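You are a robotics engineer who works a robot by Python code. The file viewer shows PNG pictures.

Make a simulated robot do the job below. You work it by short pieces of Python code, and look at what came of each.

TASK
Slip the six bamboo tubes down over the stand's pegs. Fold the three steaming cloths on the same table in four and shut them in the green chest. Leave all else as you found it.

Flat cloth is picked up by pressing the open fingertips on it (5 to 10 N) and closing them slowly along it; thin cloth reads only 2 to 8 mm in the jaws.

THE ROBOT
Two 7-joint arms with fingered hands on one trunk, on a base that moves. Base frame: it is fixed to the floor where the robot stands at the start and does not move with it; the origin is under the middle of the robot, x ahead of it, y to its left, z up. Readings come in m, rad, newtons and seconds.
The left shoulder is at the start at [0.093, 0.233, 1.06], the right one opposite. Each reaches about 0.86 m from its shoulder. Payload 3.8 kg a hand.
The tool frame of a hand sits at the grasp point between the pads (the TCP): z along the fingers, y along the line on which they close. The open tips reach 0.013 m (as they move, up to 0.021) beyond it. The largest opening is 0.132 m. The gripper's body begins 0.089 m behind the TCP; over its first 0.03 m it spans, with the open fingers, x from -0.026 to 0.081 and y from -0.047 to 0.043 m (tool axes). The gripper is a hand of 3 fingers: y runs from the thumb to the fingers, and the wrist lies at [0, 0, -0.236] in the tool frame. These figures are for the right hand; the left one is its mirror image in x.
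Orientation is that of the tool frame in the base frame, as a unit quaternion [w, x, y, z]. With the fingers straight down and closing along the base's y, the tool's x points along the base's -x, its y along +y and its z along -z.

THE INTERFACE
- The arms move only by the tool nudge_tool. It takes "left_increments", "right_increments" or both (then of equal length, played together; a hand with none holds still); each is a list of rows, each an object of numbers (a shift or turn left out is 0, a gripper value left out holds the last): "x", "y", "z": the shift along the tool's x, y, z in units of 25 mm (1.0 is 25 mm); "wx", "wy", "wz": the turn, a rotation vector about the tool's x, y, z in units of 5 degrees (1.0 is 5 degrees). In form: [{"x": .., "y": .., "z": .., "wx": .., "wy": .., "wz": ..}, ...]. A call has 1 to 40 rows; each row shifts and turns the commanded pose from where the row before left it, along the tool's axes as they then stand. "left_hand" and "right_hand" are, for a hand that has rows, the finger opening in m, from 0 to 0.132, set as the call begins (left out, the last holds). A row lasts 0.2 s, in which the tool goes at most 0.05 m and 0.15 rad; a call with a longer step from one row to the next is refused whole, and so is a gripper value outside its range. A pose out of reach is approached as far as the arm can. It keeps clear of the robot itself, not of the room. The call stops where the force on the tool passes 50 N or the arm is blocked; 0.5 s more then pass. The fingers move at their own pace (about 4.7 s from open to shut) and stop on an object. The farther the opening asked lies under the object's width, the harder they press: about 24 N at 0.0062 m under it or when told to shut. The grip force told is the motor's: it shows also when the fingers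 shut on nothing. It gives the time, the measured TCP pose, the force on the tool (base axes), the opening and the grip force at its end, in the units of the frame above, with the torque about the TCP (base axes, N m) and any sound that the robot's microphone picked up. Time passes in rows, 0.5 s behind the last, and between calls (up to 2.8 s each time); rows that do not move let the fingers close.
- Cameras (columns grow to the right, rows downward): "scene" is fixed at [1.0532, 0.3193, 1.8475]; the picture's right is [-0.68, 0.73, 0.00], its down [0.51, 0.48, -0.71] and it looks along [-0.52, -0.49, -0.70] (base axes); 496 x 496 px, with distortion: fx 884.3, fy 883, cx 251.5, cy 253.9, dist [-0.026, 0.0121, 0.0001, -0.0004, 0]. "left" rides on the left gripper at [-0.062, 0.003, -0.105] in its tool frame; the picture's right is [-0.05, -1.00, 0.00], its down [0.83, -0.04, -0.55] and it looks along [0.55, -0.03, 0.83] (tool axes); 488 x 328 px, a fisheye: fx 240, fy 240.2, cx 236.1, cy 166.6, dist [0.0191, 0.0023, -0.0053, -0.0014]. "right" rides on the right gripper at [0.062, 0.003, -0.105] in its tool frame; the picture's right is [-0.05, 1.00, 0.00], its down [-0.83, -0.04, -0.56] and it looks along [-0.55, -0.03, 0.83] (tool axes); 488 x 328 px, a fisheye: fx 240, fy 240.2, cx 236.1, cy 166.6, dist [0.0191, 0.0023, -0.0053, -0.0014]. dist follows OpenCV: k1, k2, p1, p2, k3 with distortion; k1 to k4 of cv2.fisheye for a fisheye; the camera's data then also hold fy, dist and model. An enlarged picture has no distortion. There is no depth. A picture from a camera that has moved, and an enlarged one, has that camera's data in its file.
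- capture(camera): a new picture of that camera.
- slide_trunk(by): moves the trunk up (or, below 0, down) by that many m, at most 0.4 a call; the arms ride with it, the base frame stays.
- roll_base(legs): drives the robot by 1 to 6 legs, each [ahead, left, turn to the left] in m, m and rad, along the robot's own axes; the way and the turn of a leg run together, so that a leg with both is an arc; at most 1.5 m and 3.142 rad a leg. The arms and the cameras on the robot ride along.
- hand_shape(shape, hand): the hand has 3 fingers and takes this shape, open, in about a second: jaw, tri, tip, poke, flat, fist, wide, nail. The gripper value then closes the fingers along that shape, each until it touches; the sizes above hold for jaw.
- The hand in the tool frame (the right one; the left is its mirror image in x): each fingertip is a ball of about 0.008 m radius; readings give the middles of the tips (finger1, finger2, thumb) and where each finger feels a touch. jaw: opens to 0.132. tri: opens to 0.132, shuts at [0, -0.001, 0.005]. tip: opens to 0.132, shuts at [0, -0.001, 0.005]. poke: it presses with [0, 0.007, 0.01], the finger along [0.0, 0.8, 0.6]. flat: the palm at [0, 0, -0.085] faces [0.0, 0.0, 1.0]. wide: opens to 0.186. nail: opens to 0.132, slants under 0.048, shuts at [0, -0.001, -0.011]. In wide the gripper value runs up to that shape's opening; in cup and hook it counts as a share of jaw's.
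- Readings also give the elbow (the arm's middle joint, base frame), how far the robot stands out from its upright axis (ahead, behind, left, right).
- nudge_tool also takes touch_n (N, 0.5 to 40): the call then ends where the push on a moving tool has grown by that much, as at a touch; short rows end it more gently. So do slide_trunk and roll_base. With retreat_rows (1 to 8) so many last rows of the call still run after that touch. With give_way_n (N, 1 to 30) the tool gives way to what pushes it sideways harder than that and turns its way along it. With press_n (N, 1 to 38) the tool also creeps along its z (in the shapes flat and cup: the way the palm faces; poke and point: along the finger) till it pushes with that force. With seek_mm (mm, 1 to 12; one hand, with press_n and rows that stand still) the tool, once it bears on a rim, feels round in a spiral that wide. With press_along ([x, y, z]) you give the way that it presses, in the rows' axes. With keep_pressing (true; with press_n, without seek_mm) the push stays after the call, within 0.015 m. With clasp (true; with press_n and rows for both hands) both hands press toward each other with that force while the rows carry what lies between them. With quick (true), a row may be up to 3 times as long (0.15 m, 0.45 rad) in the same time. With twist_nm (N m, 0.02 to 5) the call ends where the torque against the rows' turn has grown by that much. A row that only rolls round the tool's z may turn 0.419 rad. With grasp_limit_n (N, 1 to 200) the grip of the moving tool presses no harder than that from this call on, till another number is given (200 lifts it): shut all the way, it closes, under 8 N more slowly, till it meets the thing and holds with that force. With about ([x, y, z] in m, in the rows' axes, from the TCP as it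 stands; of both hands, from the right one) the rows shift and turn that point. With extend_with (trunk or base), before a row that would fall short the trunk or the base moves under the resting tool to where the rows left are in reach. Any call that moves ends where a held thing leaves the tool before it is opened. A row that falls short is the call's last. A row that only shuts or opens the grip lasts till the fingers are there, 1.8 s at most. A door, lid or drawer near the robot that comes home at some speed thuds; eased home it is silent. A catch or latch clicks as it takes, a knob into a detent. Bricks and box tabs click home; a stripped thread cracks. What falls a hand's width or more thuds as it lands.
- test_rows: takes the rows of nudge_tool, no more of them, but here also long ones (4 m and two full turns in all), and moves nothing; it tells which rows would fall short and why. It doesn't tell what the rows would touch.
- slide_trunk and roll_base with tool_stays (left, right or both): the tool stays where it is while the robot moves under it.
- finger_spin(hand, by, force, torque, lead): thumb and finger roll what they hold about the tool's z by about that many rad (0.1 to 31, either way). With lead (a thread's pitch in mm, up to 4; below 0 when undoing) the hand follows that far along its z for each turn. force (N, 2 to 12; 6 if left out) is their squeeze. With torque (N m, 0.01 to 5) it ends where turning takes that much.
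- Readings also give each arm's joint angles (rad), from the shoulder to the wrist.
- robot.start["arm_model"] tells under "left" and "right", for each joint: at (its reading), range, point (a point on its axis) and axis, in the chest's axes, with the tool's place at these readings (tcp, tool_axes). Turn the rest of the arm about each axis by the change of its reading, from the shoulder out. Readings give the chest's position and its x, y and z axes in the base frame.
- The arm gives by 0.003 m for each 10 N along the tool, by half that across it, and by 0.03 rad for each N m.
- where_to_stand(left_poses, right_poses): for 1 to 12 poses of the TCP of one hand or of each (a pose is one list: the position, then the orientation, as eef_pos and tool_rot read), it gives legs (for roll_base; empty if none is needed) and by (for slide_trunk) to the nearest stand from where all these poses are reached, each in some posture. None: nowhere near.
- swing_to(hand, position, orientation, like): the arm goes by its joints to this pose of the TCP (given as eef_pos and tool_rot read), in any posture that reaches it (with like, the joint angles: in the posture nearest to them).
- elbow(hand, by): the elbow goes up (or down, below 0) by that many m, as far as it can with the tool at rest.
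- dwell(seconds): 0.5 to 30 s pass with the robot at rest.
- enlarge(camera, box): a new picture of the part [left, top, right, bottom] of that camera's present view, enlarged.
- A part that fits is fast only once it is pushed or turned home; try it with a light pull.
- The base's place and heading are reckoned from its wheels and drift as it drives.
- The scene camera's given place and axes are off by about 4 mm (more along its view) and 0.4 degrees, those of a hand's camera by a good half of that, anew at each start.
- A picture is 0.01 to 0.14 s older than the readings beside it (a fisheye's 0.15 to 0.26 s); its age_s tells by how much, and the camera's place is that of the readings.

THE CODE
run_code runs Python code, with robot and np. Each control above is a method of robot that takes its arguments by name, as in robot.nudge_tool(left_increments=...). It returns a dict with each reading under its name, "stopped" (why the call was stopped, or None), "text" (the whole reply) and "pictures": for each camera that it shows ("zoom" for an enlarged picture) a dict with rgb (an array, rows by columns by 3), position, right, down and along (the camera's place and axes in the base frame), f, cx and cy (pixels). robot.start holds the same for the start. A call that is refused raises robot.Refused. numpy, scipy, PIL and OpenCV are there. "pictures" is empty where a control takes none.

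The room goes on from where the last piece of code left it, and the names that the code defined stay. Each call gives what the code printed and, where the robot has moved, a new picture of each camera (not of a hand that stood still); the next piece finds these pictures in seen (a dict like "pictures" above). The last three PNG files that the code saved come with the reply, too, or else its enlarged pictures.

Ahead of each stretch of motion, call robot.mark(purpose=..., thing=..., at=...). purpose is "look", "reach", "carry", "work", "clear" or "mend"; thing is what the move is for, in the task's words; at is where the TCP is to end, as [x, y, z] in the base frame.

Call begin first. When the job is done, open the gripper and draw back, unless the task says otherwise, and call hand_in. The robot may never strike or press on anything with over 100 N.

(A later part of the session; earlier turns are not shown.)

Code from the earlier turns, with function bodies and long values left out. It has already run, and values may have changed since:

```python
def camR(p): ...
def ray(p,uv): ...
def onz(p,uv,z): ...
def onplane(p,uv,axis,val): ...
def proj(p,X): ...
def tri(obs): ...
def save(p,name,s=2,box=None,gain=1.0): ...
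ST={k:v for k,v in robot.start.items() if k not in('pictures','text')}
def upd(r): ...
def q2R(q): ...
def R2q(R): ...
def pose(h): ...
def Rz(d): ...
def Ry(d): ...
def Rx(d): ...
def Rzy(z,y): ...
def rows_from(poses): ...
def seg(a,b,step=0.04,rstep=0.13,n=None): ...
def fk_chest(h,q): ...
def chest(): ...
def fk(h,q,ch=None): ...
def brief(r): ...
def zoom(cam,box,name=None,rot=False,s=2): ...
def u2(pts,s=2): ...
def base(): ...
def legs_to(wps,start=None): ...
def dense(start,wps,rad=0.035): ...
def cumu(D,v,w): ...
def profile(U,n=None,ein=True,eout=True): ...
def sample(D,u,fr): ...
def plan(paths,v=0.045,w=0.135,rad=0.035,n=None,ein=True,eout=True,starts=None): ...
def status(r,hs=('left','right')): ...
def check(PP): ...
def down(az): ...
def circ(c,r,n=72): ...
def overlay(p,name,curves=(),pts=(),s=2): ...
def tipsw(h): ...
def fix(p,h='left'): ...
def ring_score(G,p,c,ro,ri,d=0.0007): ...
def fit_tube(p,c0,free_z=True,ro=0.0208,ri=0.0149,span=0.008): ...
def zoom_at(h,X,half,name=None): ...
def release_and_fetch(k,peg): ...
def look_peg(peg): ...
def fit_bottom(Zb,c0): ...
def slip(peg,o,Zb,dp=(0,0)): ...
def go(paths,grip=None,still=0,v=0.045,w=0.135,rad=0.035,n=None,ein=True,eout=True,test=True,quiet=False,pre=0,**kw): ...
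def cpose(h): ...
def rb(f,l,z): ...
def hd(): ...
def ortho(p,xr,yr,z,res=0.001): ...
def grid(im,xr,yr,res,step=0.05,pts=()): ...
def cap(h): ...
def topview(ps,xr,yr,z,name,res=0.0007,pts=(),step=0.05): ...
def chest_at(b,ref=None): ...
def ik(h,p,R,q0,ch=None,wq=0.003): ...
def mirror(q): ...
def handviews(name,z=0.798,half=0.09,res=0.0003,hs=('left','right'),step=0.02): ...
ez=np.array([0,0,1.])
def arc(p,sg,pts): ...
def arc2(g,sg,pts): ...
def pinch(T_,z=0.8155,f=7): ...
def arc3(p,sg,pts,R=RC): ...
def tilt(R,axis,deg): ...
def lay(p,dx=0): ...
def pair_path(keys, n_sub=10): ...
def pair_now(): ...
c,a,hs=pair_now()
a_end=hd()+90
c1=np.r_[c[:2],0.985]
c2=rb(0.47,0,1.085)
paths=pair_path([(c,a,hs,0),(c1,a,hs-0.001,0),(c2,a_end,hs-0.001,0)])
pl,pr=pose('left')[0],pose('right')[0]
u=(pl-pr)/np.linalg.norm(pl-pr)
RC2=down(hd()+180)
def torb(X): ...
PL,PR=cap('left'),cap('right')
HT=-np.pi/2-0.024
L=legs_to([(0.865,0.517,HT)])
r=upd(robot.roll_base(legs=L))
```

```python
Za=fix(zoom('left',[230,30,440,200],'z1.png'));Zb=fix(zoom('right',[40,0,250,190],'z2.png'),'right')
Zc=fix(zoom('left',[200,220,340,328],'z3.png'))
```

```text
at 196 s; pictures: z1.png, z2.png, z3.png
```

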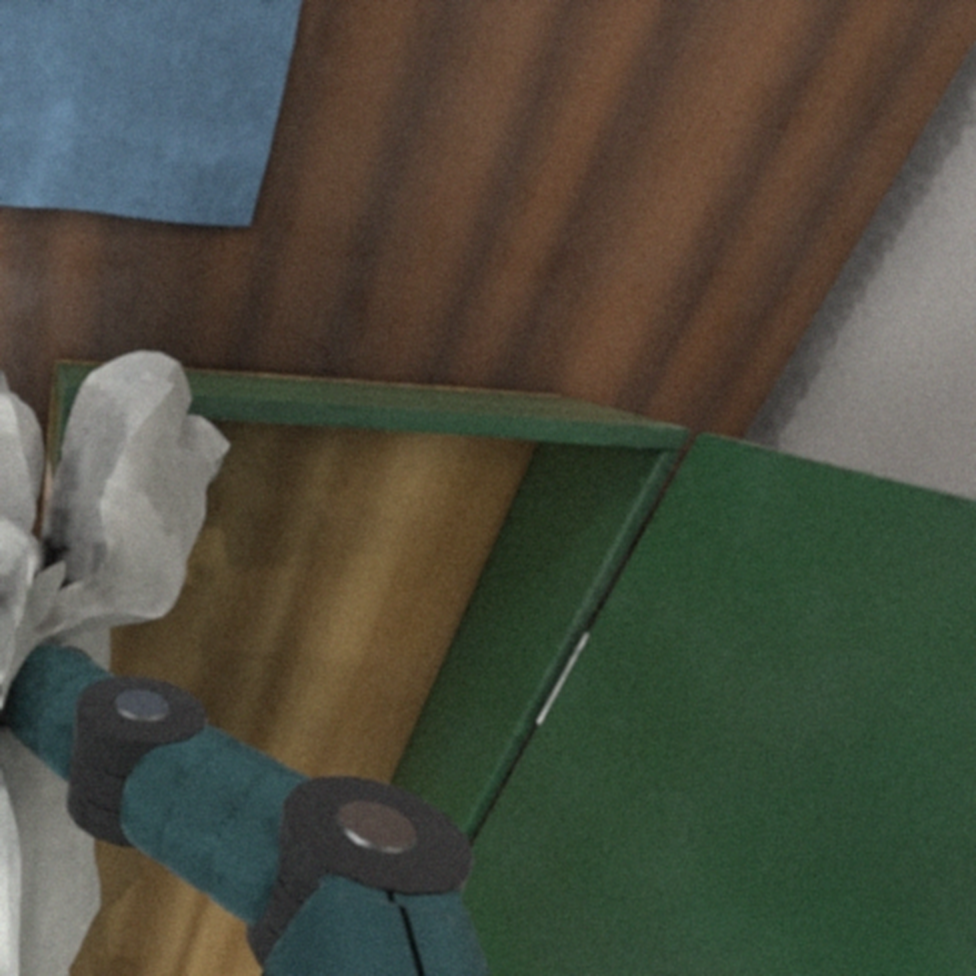

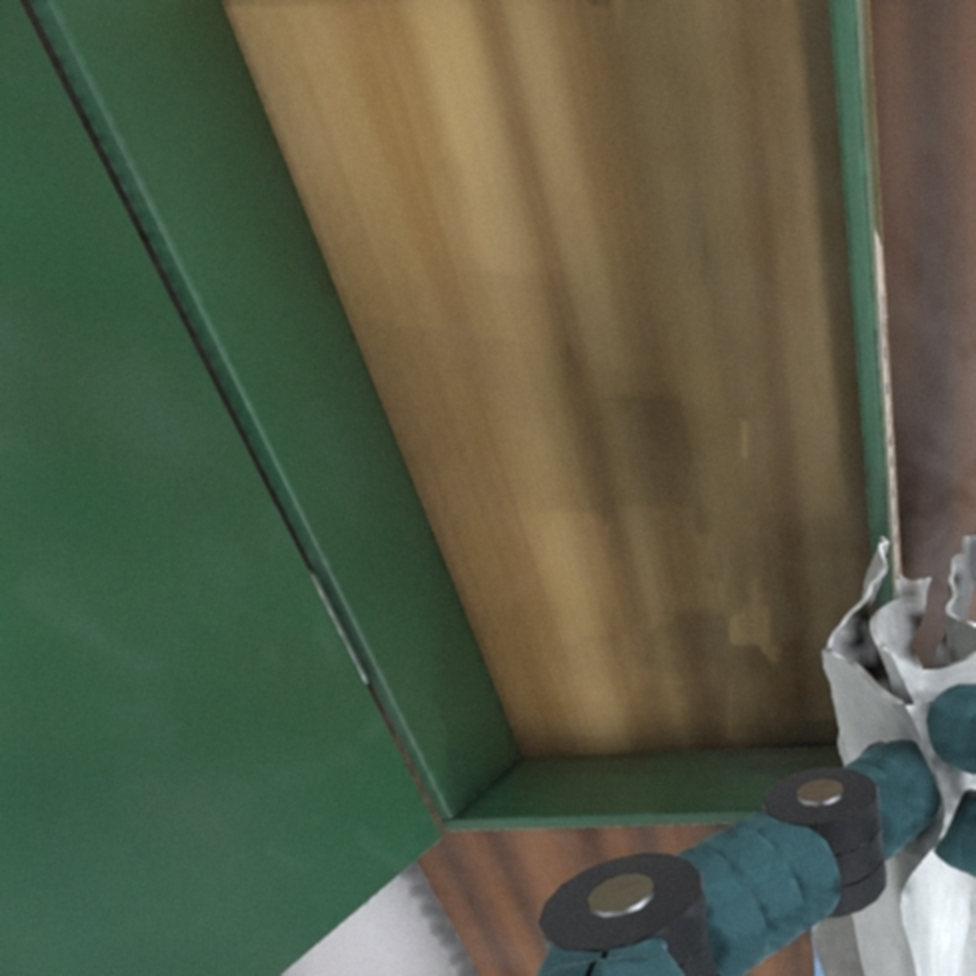

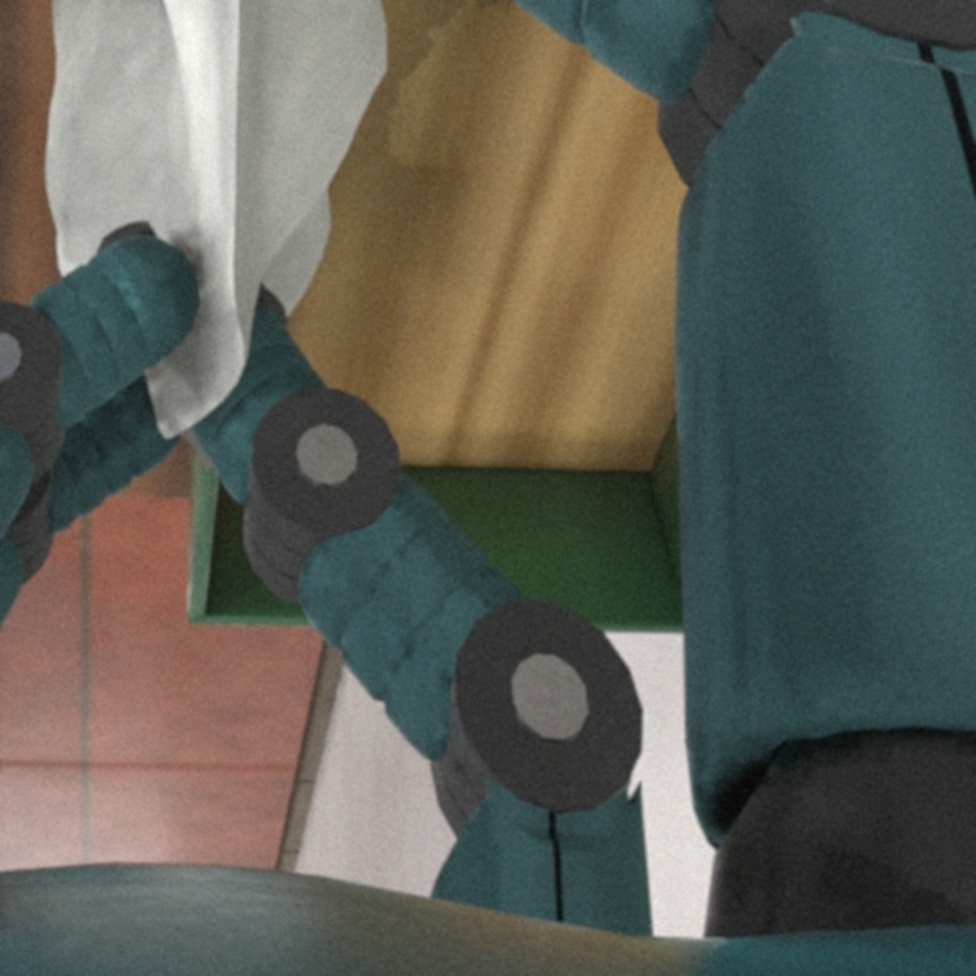

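```python
X,e=tri([(Za,u2((669,447))),(Zb,u2((452,818)))]);print('inner rim back-left',X,e)
print('outer',tri([(Za,u2((690,431))),(Zb,u2((441,826)))]),'hinge',tri([(Za,u2((587,634))),(Zb,u2((366,682)))]))
zr=X[2]
F=onplane(Zb,u2((523,757)),0,X[0]);print('floor corner by x',F,onplane(Zb,u2((523,757)),1,X[1]))
print('front inner rim',onz(Zb,u2([(830,0),(870,530)]),zr),'outer',onz(Zb,u2([(858,0),(889,530)]),zr))
print('back inner rim',onz(Zb,u2([(57,0)]),zr))
print('left inner rim',onz(Za,u2([(200,415),(669,447)]),zr))
print('right end',onz(Zc,u2([(206,614),(190,622),(680,622)]),zr),onz(Zc,u2([(652,472)]),F[2]))
print('lid edge',tri([(Za,u2((700,434))),(Zb,u2((440,838)))]))
print('table edge',onz(cap('right'),[(396,30),(385,120)],0.8))
```

```text
inner rim back-left [ 0.9134 -0.2152  0.8833] [0.0032, 0.0032]
outer (array([ 0.919 , -0.2242,  0.8805]), [0.002, 0.002]) hinge (array([ 0.8356, -0.2144,  0.8907]), [0.0029, 0.0029])
floor corner by x [ 0.9134 -0.2096  0.8107] [ 0.9171 -0.2152  0.8026]
front inner rim [[0.6447 0.0301 0.8833]
 [0.7899 0.0243 0.8833]] outer [[0.6453 0.0383 0.8833]
 [0.7905 0.0321 0.8833]]
back inner rim [[ 0.6279 -0.1978  0.8833]]
left inner rim [[ 0.919  -0.0302  0.8833]
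 [ 0.913  -0.2194  0.8833]]
right end [[ 0.2782  0.0357  0.8833]
 [ 0.27    0.0432  0.8833]
 [ 0.2772 -0.1905  0.8833]] [[ 0.2765 -0.1958  0.8107]]
lid edge (array([ 0.9198, -0.2187,  0.8917]), [0.0023, 0.0023])
table edge [[0.7363 0.3325 0.8   ]
 [0.9122 0.3347 0.8   ]]
at 196 s; pictures: none, as the robot has not moved
```

```python
def in_tool(uv,xp,h='left'):
    cam=dict(position=np.array([-0.062,0.003,-0.105]),right=np.array([-0.05,-1,0])/np.hypot(.05,1),down=np.array([.83,-.04,-.55]),along=np.array([.55,-.03,.83]),f=240,fy=240.2,cx=236.1,cy=166.6,model='fisheye',dist=[0.0191,0.0023,-0.0053,-0.0014])
    for k in('down','along'): cam[k]=cam[k]/np.linalg.norm(cam[k])
    return onplane(fix(cam),uv,0,xp)
print('closed thumb knuckles',in_tool([(343,192),(274,155),(365,200)],-0.010))
print('0.045 thumb knuckles',in_tool([(375,201),(317,159),(399,208)],-0.010))
print('open thumb knuckles',in_tool([(385,204),(375,161),(409,212)],-0.010))
c,a,hs=pair_now(); print(c,a,hs)
aC=-1.6
def slot_keys(xc,yf,hs,c,a):
    u=np.array([np.sin(np.radians(aC)),-np.cos(np.radians(aC)),0])
    b=np.array([xc,yf,0])
    return [(c,a,hs,0),(b+0.025*u+1.05*ez,aC,hs-0.001,0),(b+0.04*u+0.985*ez,aC,hs-0.001,0),(b+0.14*u+0.862*ez,aC,hs-0.001,-8),(b+0.168*u+0.833*ez,aC,hs-0.001,-12)]
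paths=pair_path(slot_keys(0.815,0.023,hs,c,a))
print(check(plan(paths,v=0.025,rad=0.025)))
for h in('left','right'):
    q,e=ik(h,*paths[h][-1],np.array(ST[h+'_joint angles'])); print(h,q,e)
```

```text
closed thumb knuckles [[-0.01   -0.0423 -0.0408]
 [-0.01   -0.0189 -0.0164]
 [-0.01   -0.05   -0.0454]]
0.045 thumb knuckles [[-0.01   -0.0543 -0.046 ]
 [-0.01   -0.0383 -0.0179]
 [-0.01   -0.0639 -0.0503]]
open thumb knuckles [[-0.01   -0.0582 -0.0478]
 [-0.01   -0.0702 -0.0167]
 [-0.01   -0.0676 -0.0527]]
[0.8548 0.0442 1.0852] -1.8911547016853623 0.053029260790623936
every row is in reach
left fingertips at the last pose, as now bent (base frame): [[0.874, -0.14, 0.827], [0.85, -0.141, 0.827], [0.862, -0.155, 0.833]]
right fingertips at the last pose, as now bent (base frame): [[0.746, -0.135, 0.827], [0.77, -0.137, 0.827], [0.758, -0.148, 0.83]]
left [ 2.1905  0.5736 -1.6181  1.0844 -1.4727  1.2867  0.9798] 4.9610536651501857e-05
right [ 2.2029  0.7846 -1.6991  1.2635 -1.4371  1.2189  0.9466] 2.9949741532043882e-05
at 196 s; pictures: scene
```

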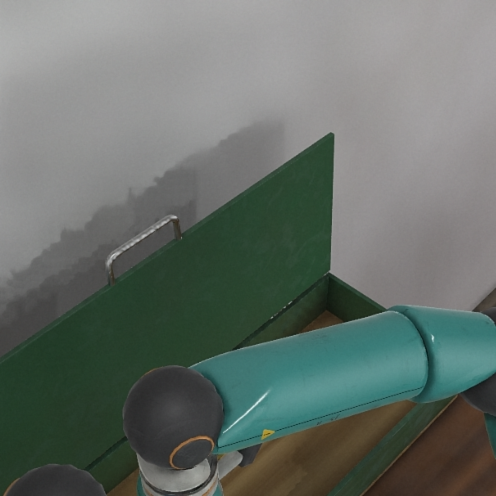

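```python
def slot_keys(xc,yf,hs,c,a):
    u=np.array([np.sin(np.radians(aC)),-np.cos(np.radians(aC)),0])
    b=np.array([xc,yf,0])
    return [(c,a,hs,0),(b+0.018*u+1.05*ez,aC,hs-0.001,0),(b+0.03*u+0.985*ez,aC,hs-0.001,0),(b+0.135*u+0.865*ez,aC,hs-0.001,-4),(b+0.16*u+0.836*ez,aC,hs-0.001,-5)]
robot.mark(purpose='carry',thing='white steaming cloth',at=[0.864,-0.138,0.836])
paths=pair_path(slot_keys(0.815,0.023,hs,c,a))
r=go(paths,v=0.022,rad=0.025,still=1)
Za=fix(zoom('left',[40,20,440,300],'z1.png'));Zb=fix(zoom('right',[40,20,440,300],'z2.png'),'right')
```

```text
t=199.7 stopped=None
 left: p=[0.861, -0.1375, 0.8366] q=[-0.001, 0.014, 0.999, -0.042] F=[-3.7, 0.4, 1.3] w=0.0046 g=24.6 j=[2.164, 0.515, -1.539, 0.927, -1.408, 1.421, 0.862] el=[1.073, 0.0931, 1.0929]
 right: p=[0.7589, -0.1349, 0.837] q=[0.001, 0.015, 0.999, -0.042] F=[4.2, -0.1, 2.0] w=0.0 g=23.6 j=[2.169, 0.738, -1.621, 1.127, -1.36, 1.36, 0.841] el=[0.5671, 0.1111, 1.11]
at 200 s; pictures: scene, right, left, z1.png, z2.png
```

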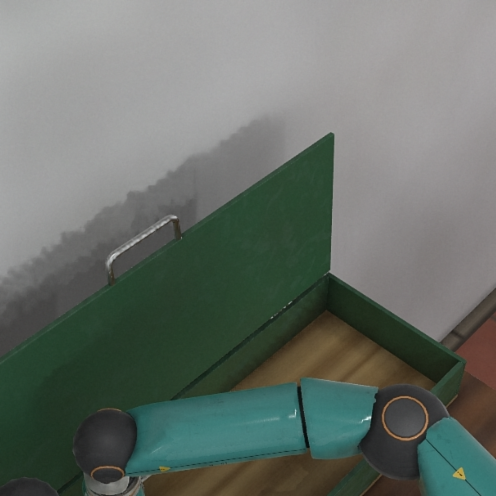

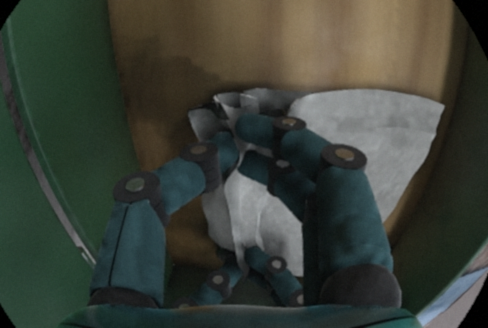

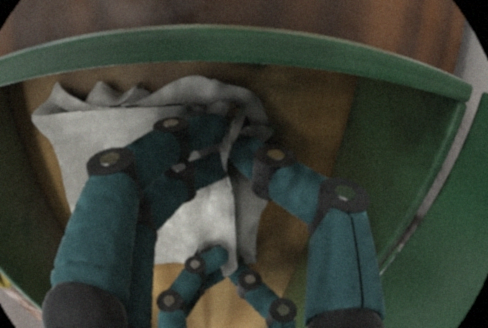

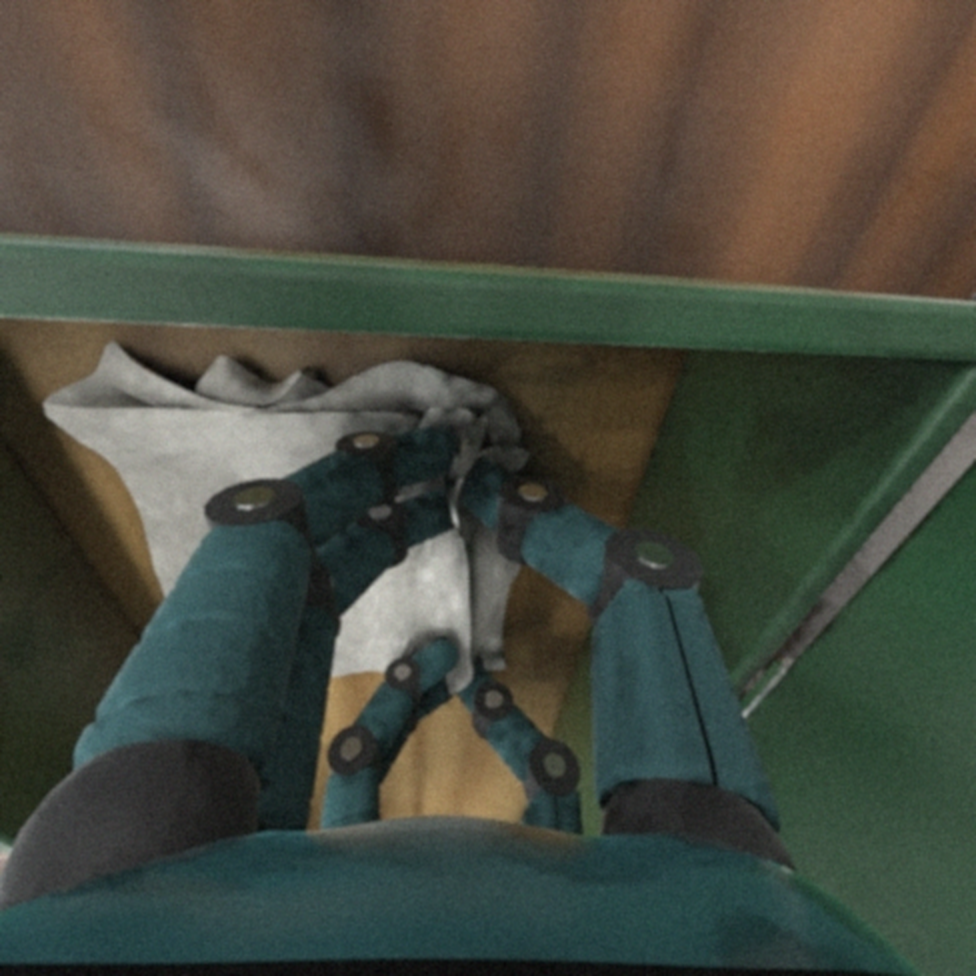

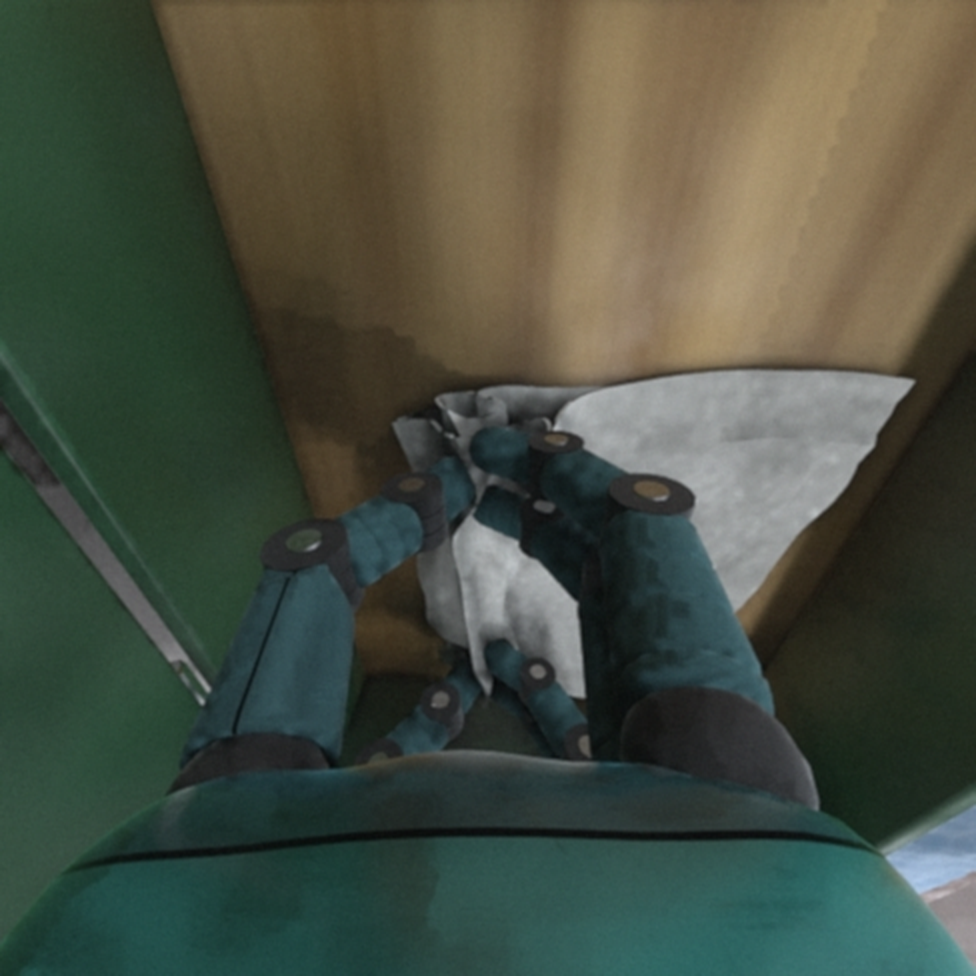

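```python
topview([cap('left'),cap('right')],(0.66,0.96),(-0.25,0.06),0.815,'z3.png',res=0.00045,pts=list(tipsw('left'))+list(tipsw('right')))
Za=fix(zoom('left',[25,50,290,170],'z1.png'));Zb=fix(zoom('right',[170,60,330,180],'z2.png'),'right')
```

```text
at 200 s; pictures: z3.png, z1.png, z2.png
```

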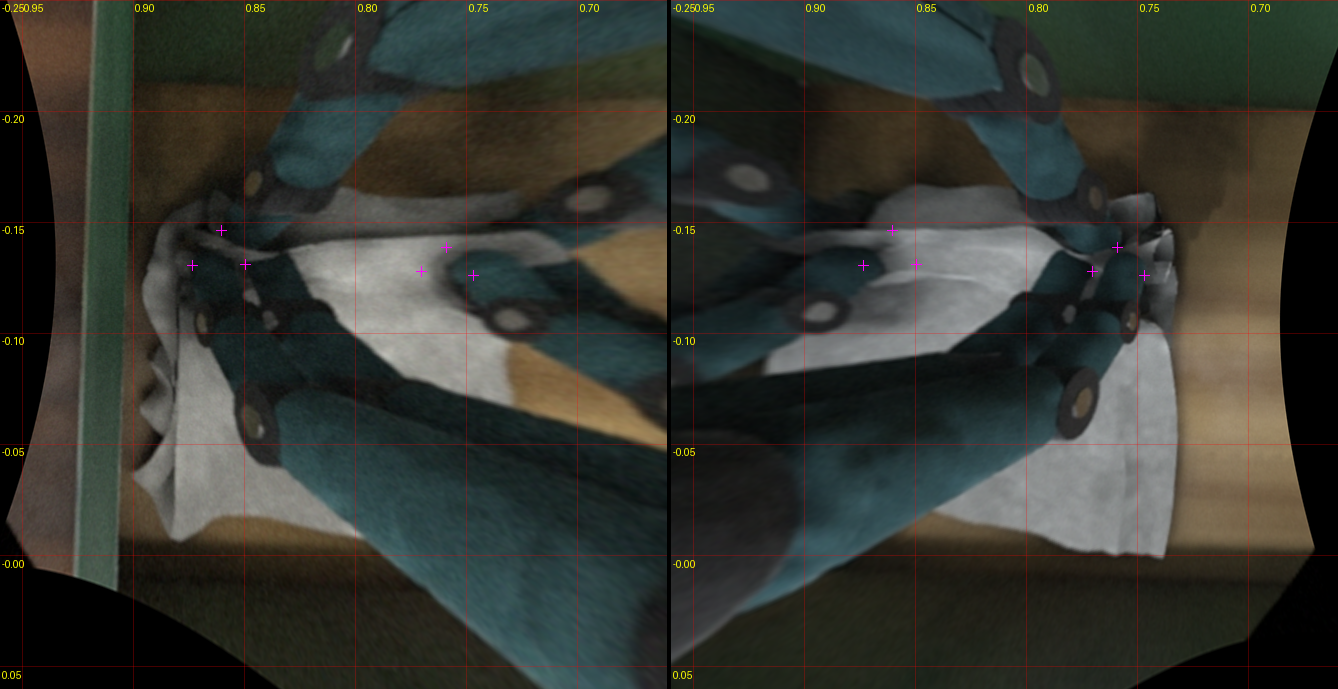

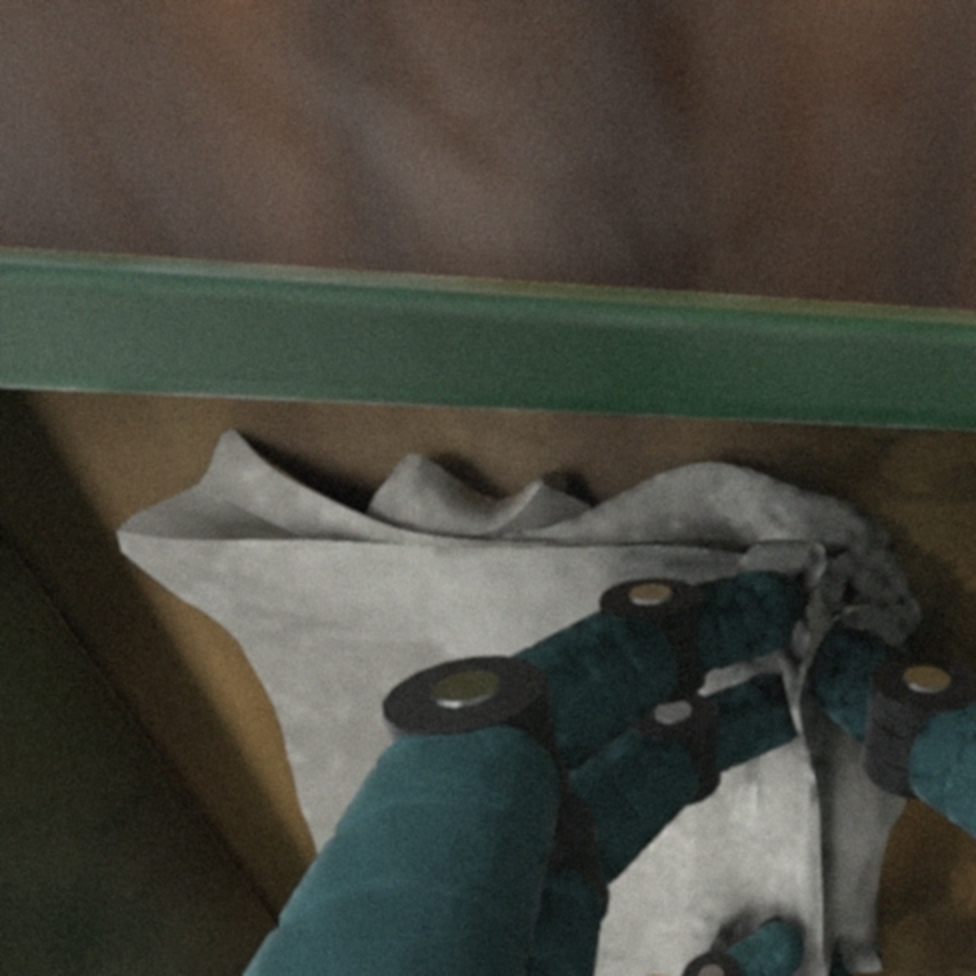

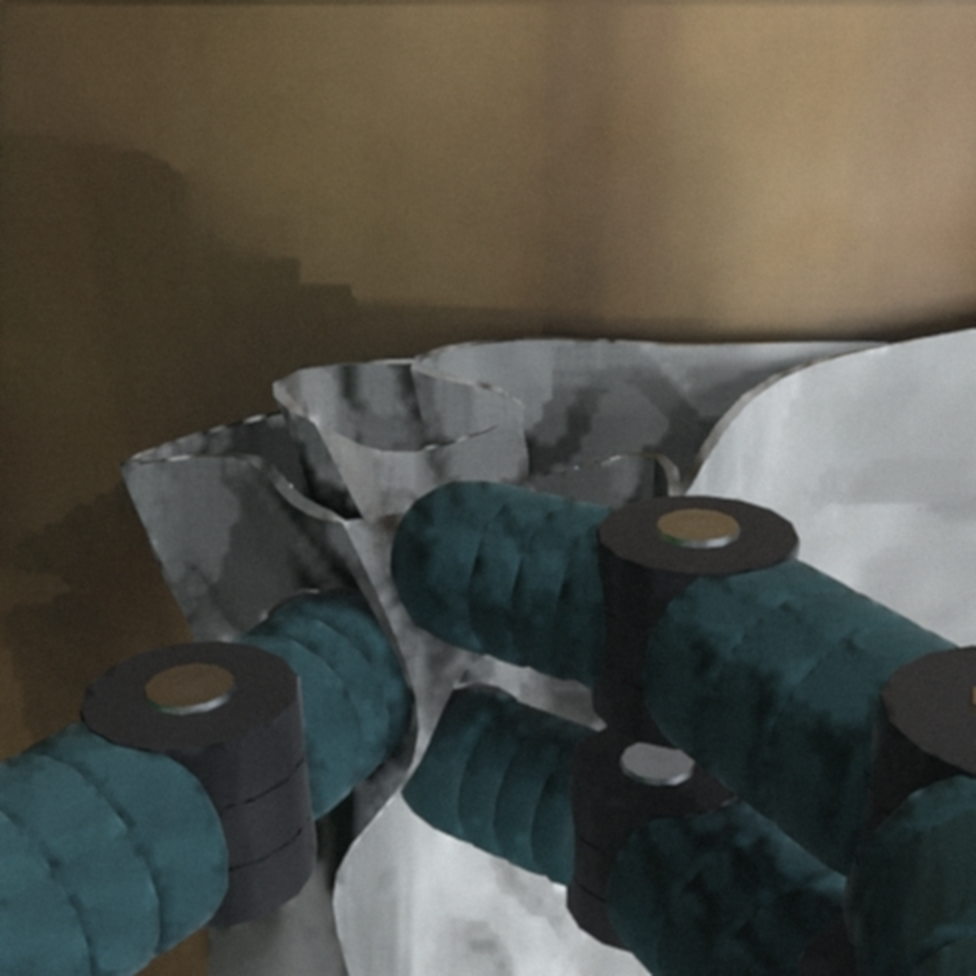

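```python
def dkey(xc,yf,d,z,hs,t=0):
    u=np.array([np.sin(np.radians(aC)),-np.cos(np.radians(aC)),0]); return (np.array([xc,yf,0])+d*u+z*ez,aC,hs,t)
def rim_keys(xc,yf,hs): 
    return [dkey(xc,yf,*k[:2],hs,k[2]) for k in[(-0.04,0.975,0),(0.02,0.925,0),(0.075,0.872,-2),(0.105,0.843,-4),(0.160,0.835,-5)]]
c,a,hs=pair_now(); print(c,a,hs)
robot.mark(purpose='mend',thing='white steaming cloth',at=[0.864,-0.138,0.835])
keys=[(c,a,hs,-5),dkey(0.815,0.023,0.11,0.93,hs),dkey(0.815,0.023,0.04,1.07,hs),dkey(0.815,0.023,-0.05,1.065,hs)]
r=go(pair_path(keys),v=0.035,rad=0.04,still=1)
zoom('left',[110,20,370,260],'z1.png');zoom('right',[110,20,370,260],'z2.png')
```

```text
[ 0.8099 -0.1362  0.8368] -1.4587349482303482 0.051066941361315135
t=202.6 stopped=None
 left: p=[0.8685, 0.0711, 1.0637] q=[0.003, 0.013, 1.0, -0.003] F=[-1.3, 0.1, -0.2] w=0.0046 g=23.9 j=[2.55, 0.841, -1.347, 1.613, -1.04, 1.744, 1.382] el=[1.1501, 0.144, 1.235]
 right: p=[0.7644, 0.0756, 1.0629] q=[-0.001, 0.014, 1.0, -0.003] F=[1.9, -0.6, 0.4] w=0.0 g=24.1 j=[2.602, 1.073, -1.459, 1.763, -0.984, 1.703, 1.281] el=[0.4938, 0.1909, 1.2432]
at 204 s; pictures: scene, right, left, z1.png, z2.png
```

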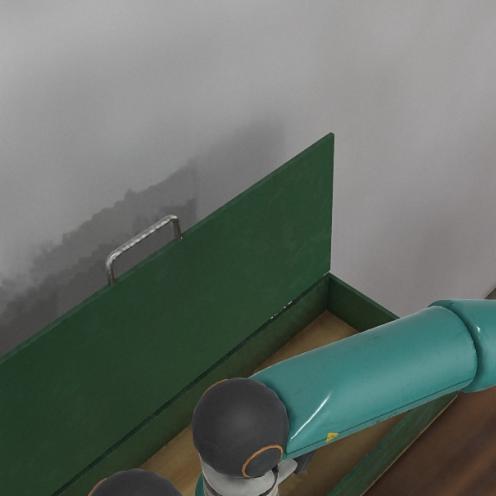

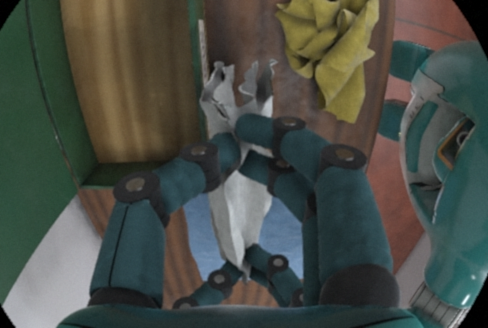

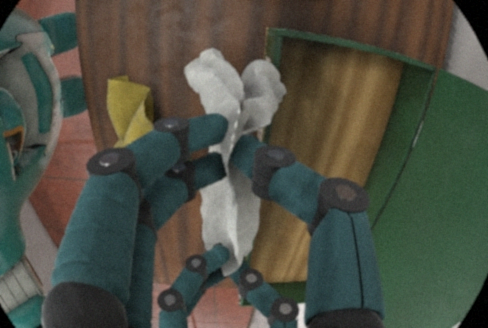

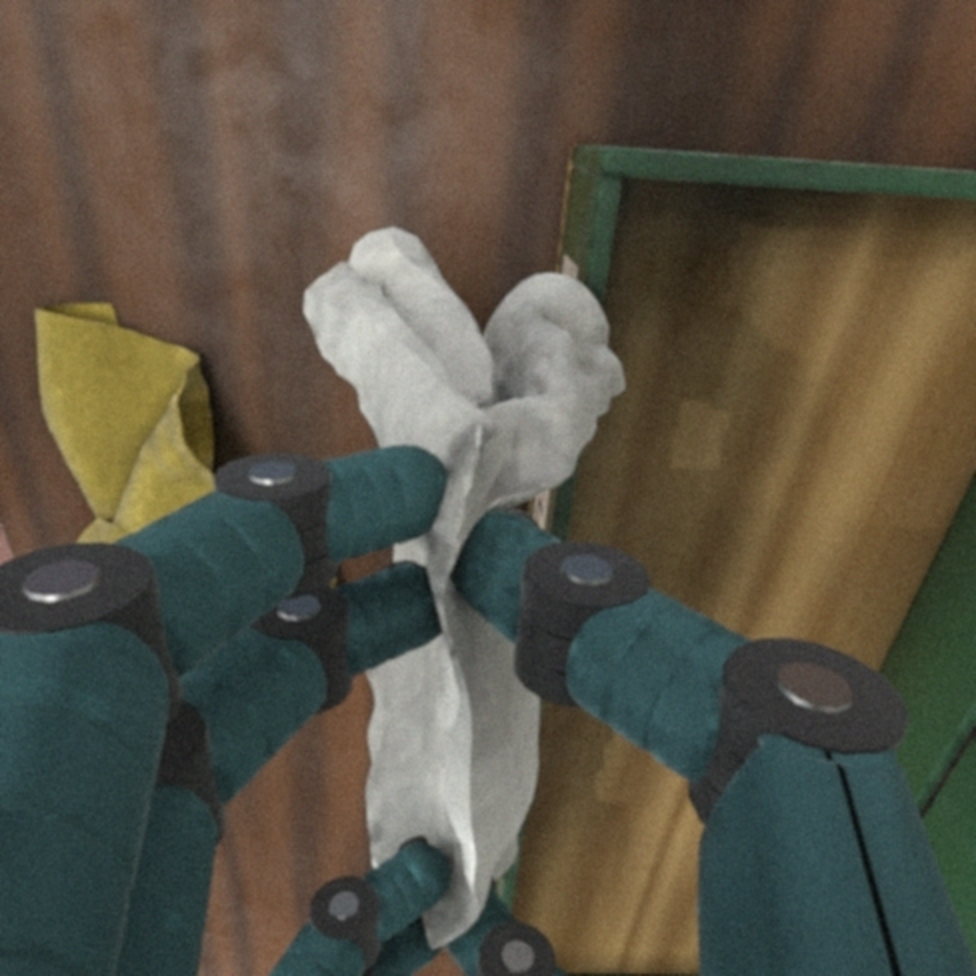

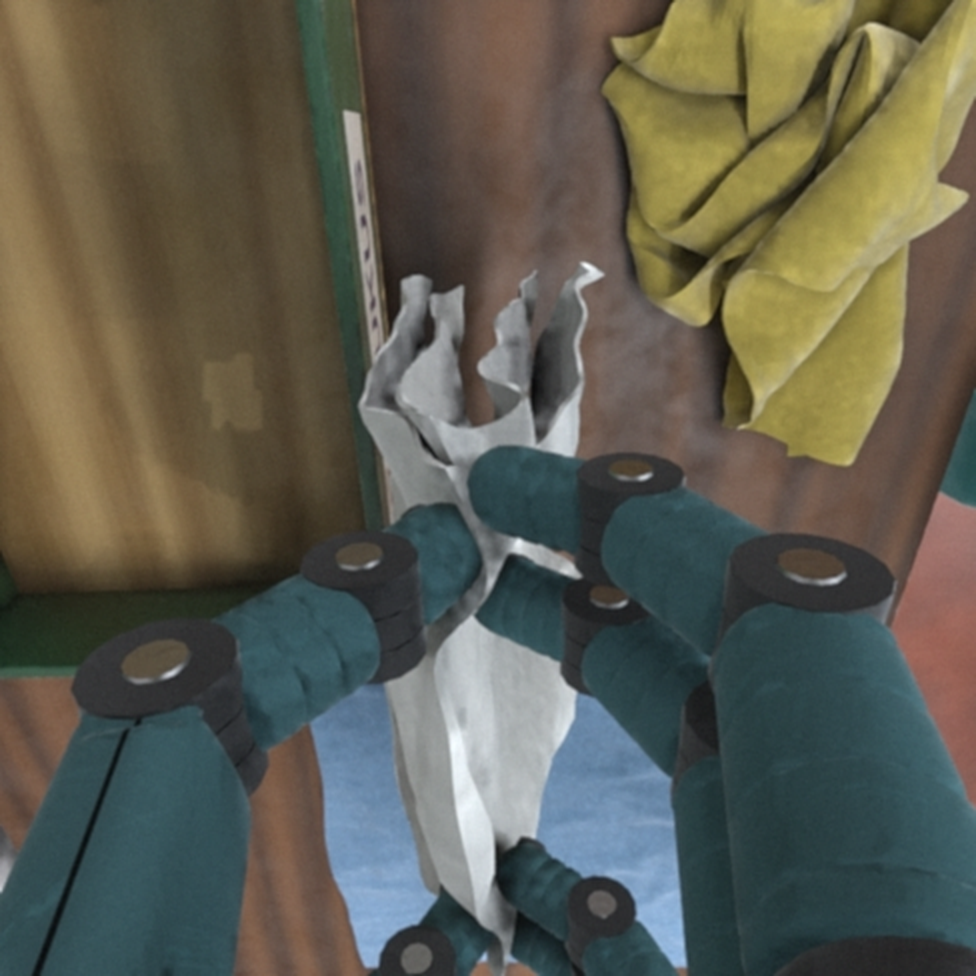

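```python
def rim_keys(xc,yf,hs): 
    return [dkey(xc,yf,*k[:2],hs,k[2]) for k in[(-0.055,1.03,0),(-0.04,0.98,0),(0.02,0.925,0),(0.075,0.872,-2),(0.105,0.845,-4),(0.162,0.836,-5)]]
c,a,hs=pair_now()
robot.mark(purpose='carry',thing='white steaming cloth',at=[0.864,-0.14,0.836])
r=go(pair_path([(c,a,hs,0)]+rim_keys(0.815,0.023,0.051)),v=0.02,rad=0.025,still=1)
topview([cap('left'),cap('right')],(0.66,0.96),(-0.25,0.06),0.815,'z3.png',res=0.00045,pts=list(tipsw('left'))+list(tipsw('right')))
Za=fix(zoom('left',[0,40,290,200],'z1.png'));Zb=fix(zoom('right',[170,50,480,220],'z2.png'),'right')
```

```text
t=208.1 stopped=None
 left: p=[0.86, -0.1392, 0.8359] q=[-0.004, 0.016, 0.999, -0.042] F=[-1.0, 0.4, 0.6] w=0.0046 g=24.0 j=[2.159, 0.51, -1.536, 0.915, -1.41, 1.417, 0.852] el=[1.0722, 0.093, 1.092]
 right: p=[0.7607, -0.1375, 0.8365] q=[-0.001, 0.014, 0.999, -0.046] F=[1.7, 0.0, 2.4] w=0.0 g=24.2 j=[2.176, 0.728, -1.641, 1.115, -1.349, 1.347, 0.834] el=[0.5701, 0.1109, 1.1121]
at 208 s; pictures: scene, right, left, z3.png, z1.png, z2.png
```

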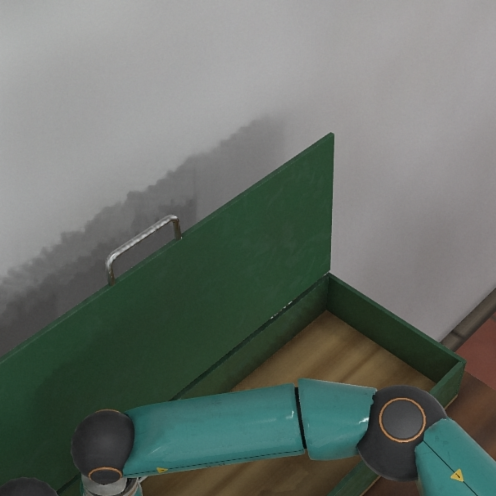

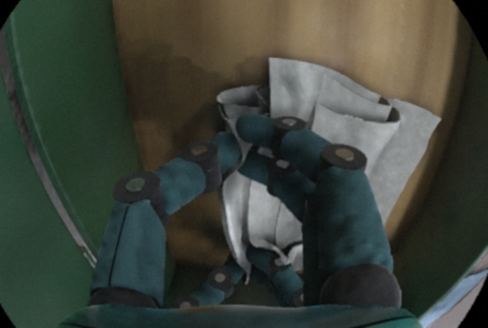

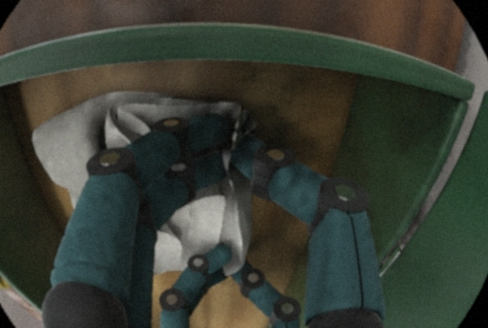

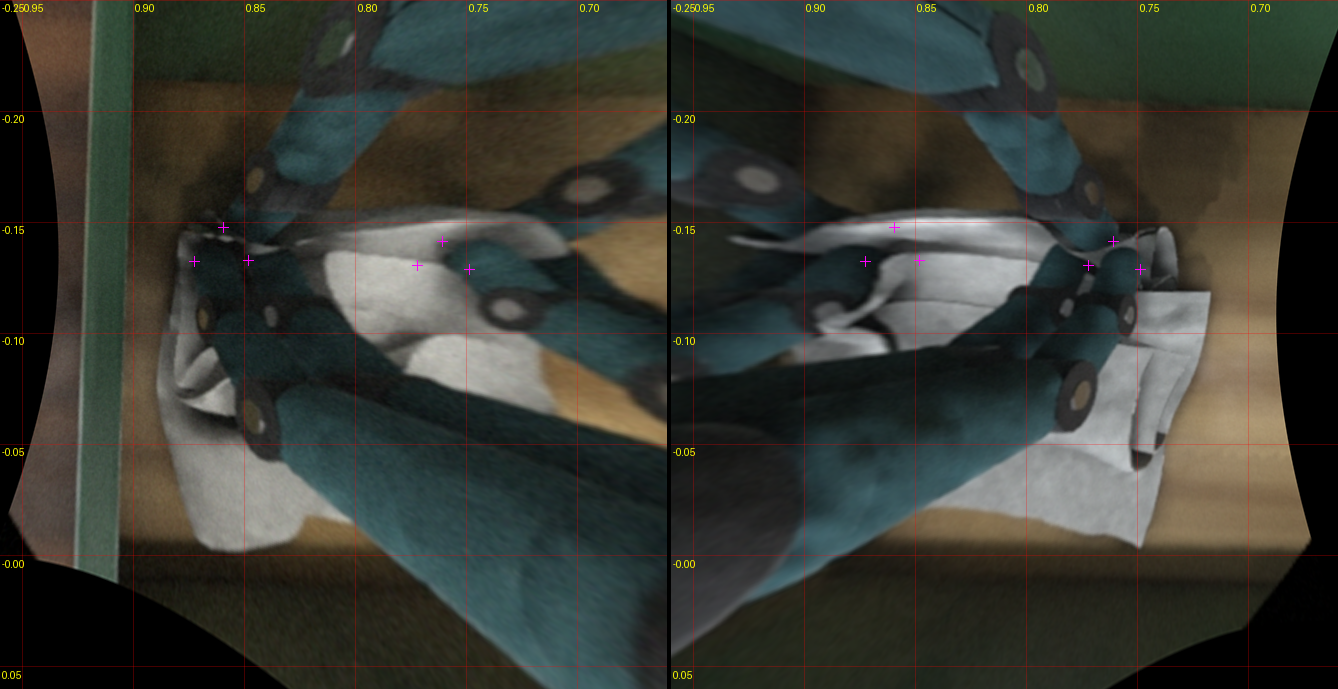

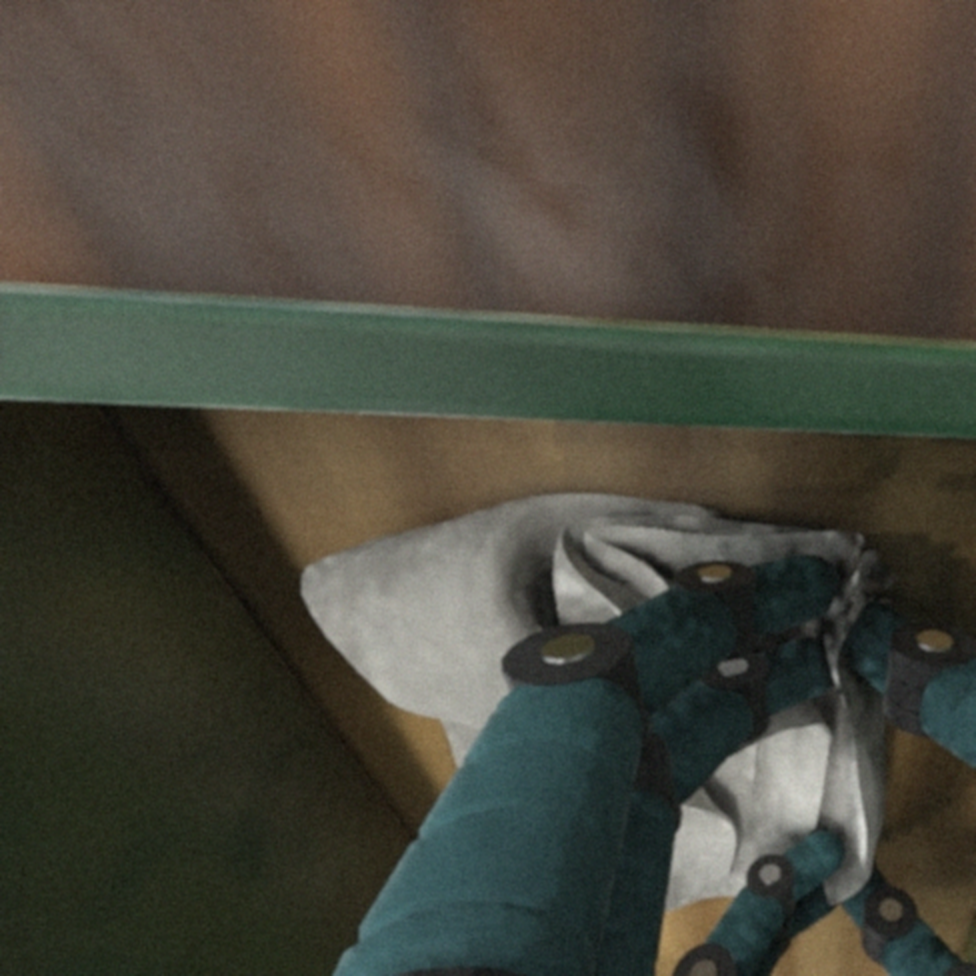

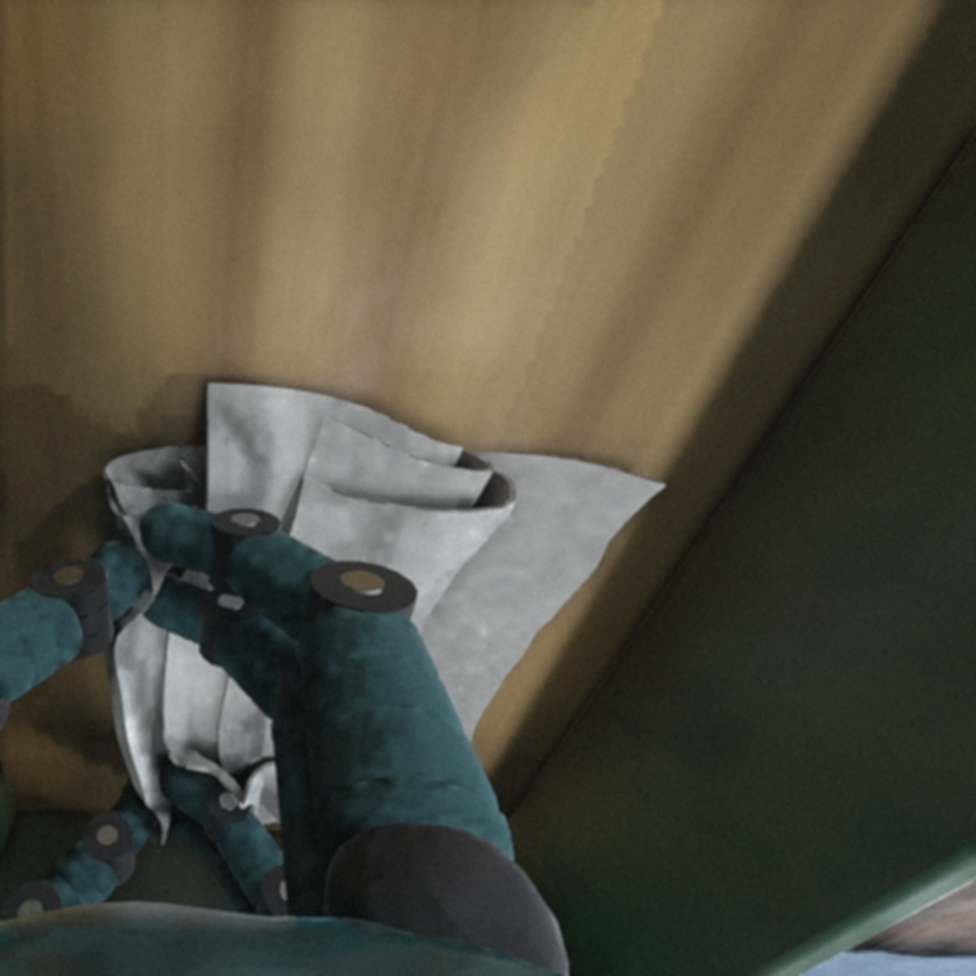

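```python
c,a,hs=pair_now()
robot.mark(purpose='mend',thing='white steaming cloth',at=[0.864,-0.14,0.836])
keys=[(c,a,hs,-5),dkey(0.815,0.023,0.13,0.93,0.051),dkey(0.815,0.023,0.08,1.0,0.051),dkey(0.815,0.023,0.03,0.995,0.051),dkey(0.815,0.023,-0.015,0.98,0.051)]
r=go(pair_path(keys),v=0.028,rad=0.03,still=1)
Za=fix(zoom('left',[130,20,350,200],'z1.png'));Zb=fix(zoom('right',[130,20,350,200],'z2.png'),'right')
```

```text
t=211.3 stopped=None
 left: p=[0.8655, 0.0366, 0.9792] q=[0.001, 0.013, 1.0, -0.004] F=[-0.8, 0.2, 0.0] w=0.0046 g=24.4 j=[2.409, 0.82, -1.417, 1.641, -1.175, 1.609, 1.347] el=[1.151, 0.1232, 1.1931]
 right: p=[0.7632, 0.0382, 0.9807] q=[0.0, 0.013, 1.0, 0.0] F=[1.4, -0.5, 0.4] w=0.0 g=24.2 j=[2.447, 1.047, -1.515, 1.777, -1.127, 1.569, 1.239] el=[0.4939, 0.1672, 1.2051]
at 211 s; pictures: scene, right, left, z1.png, z2.png
```

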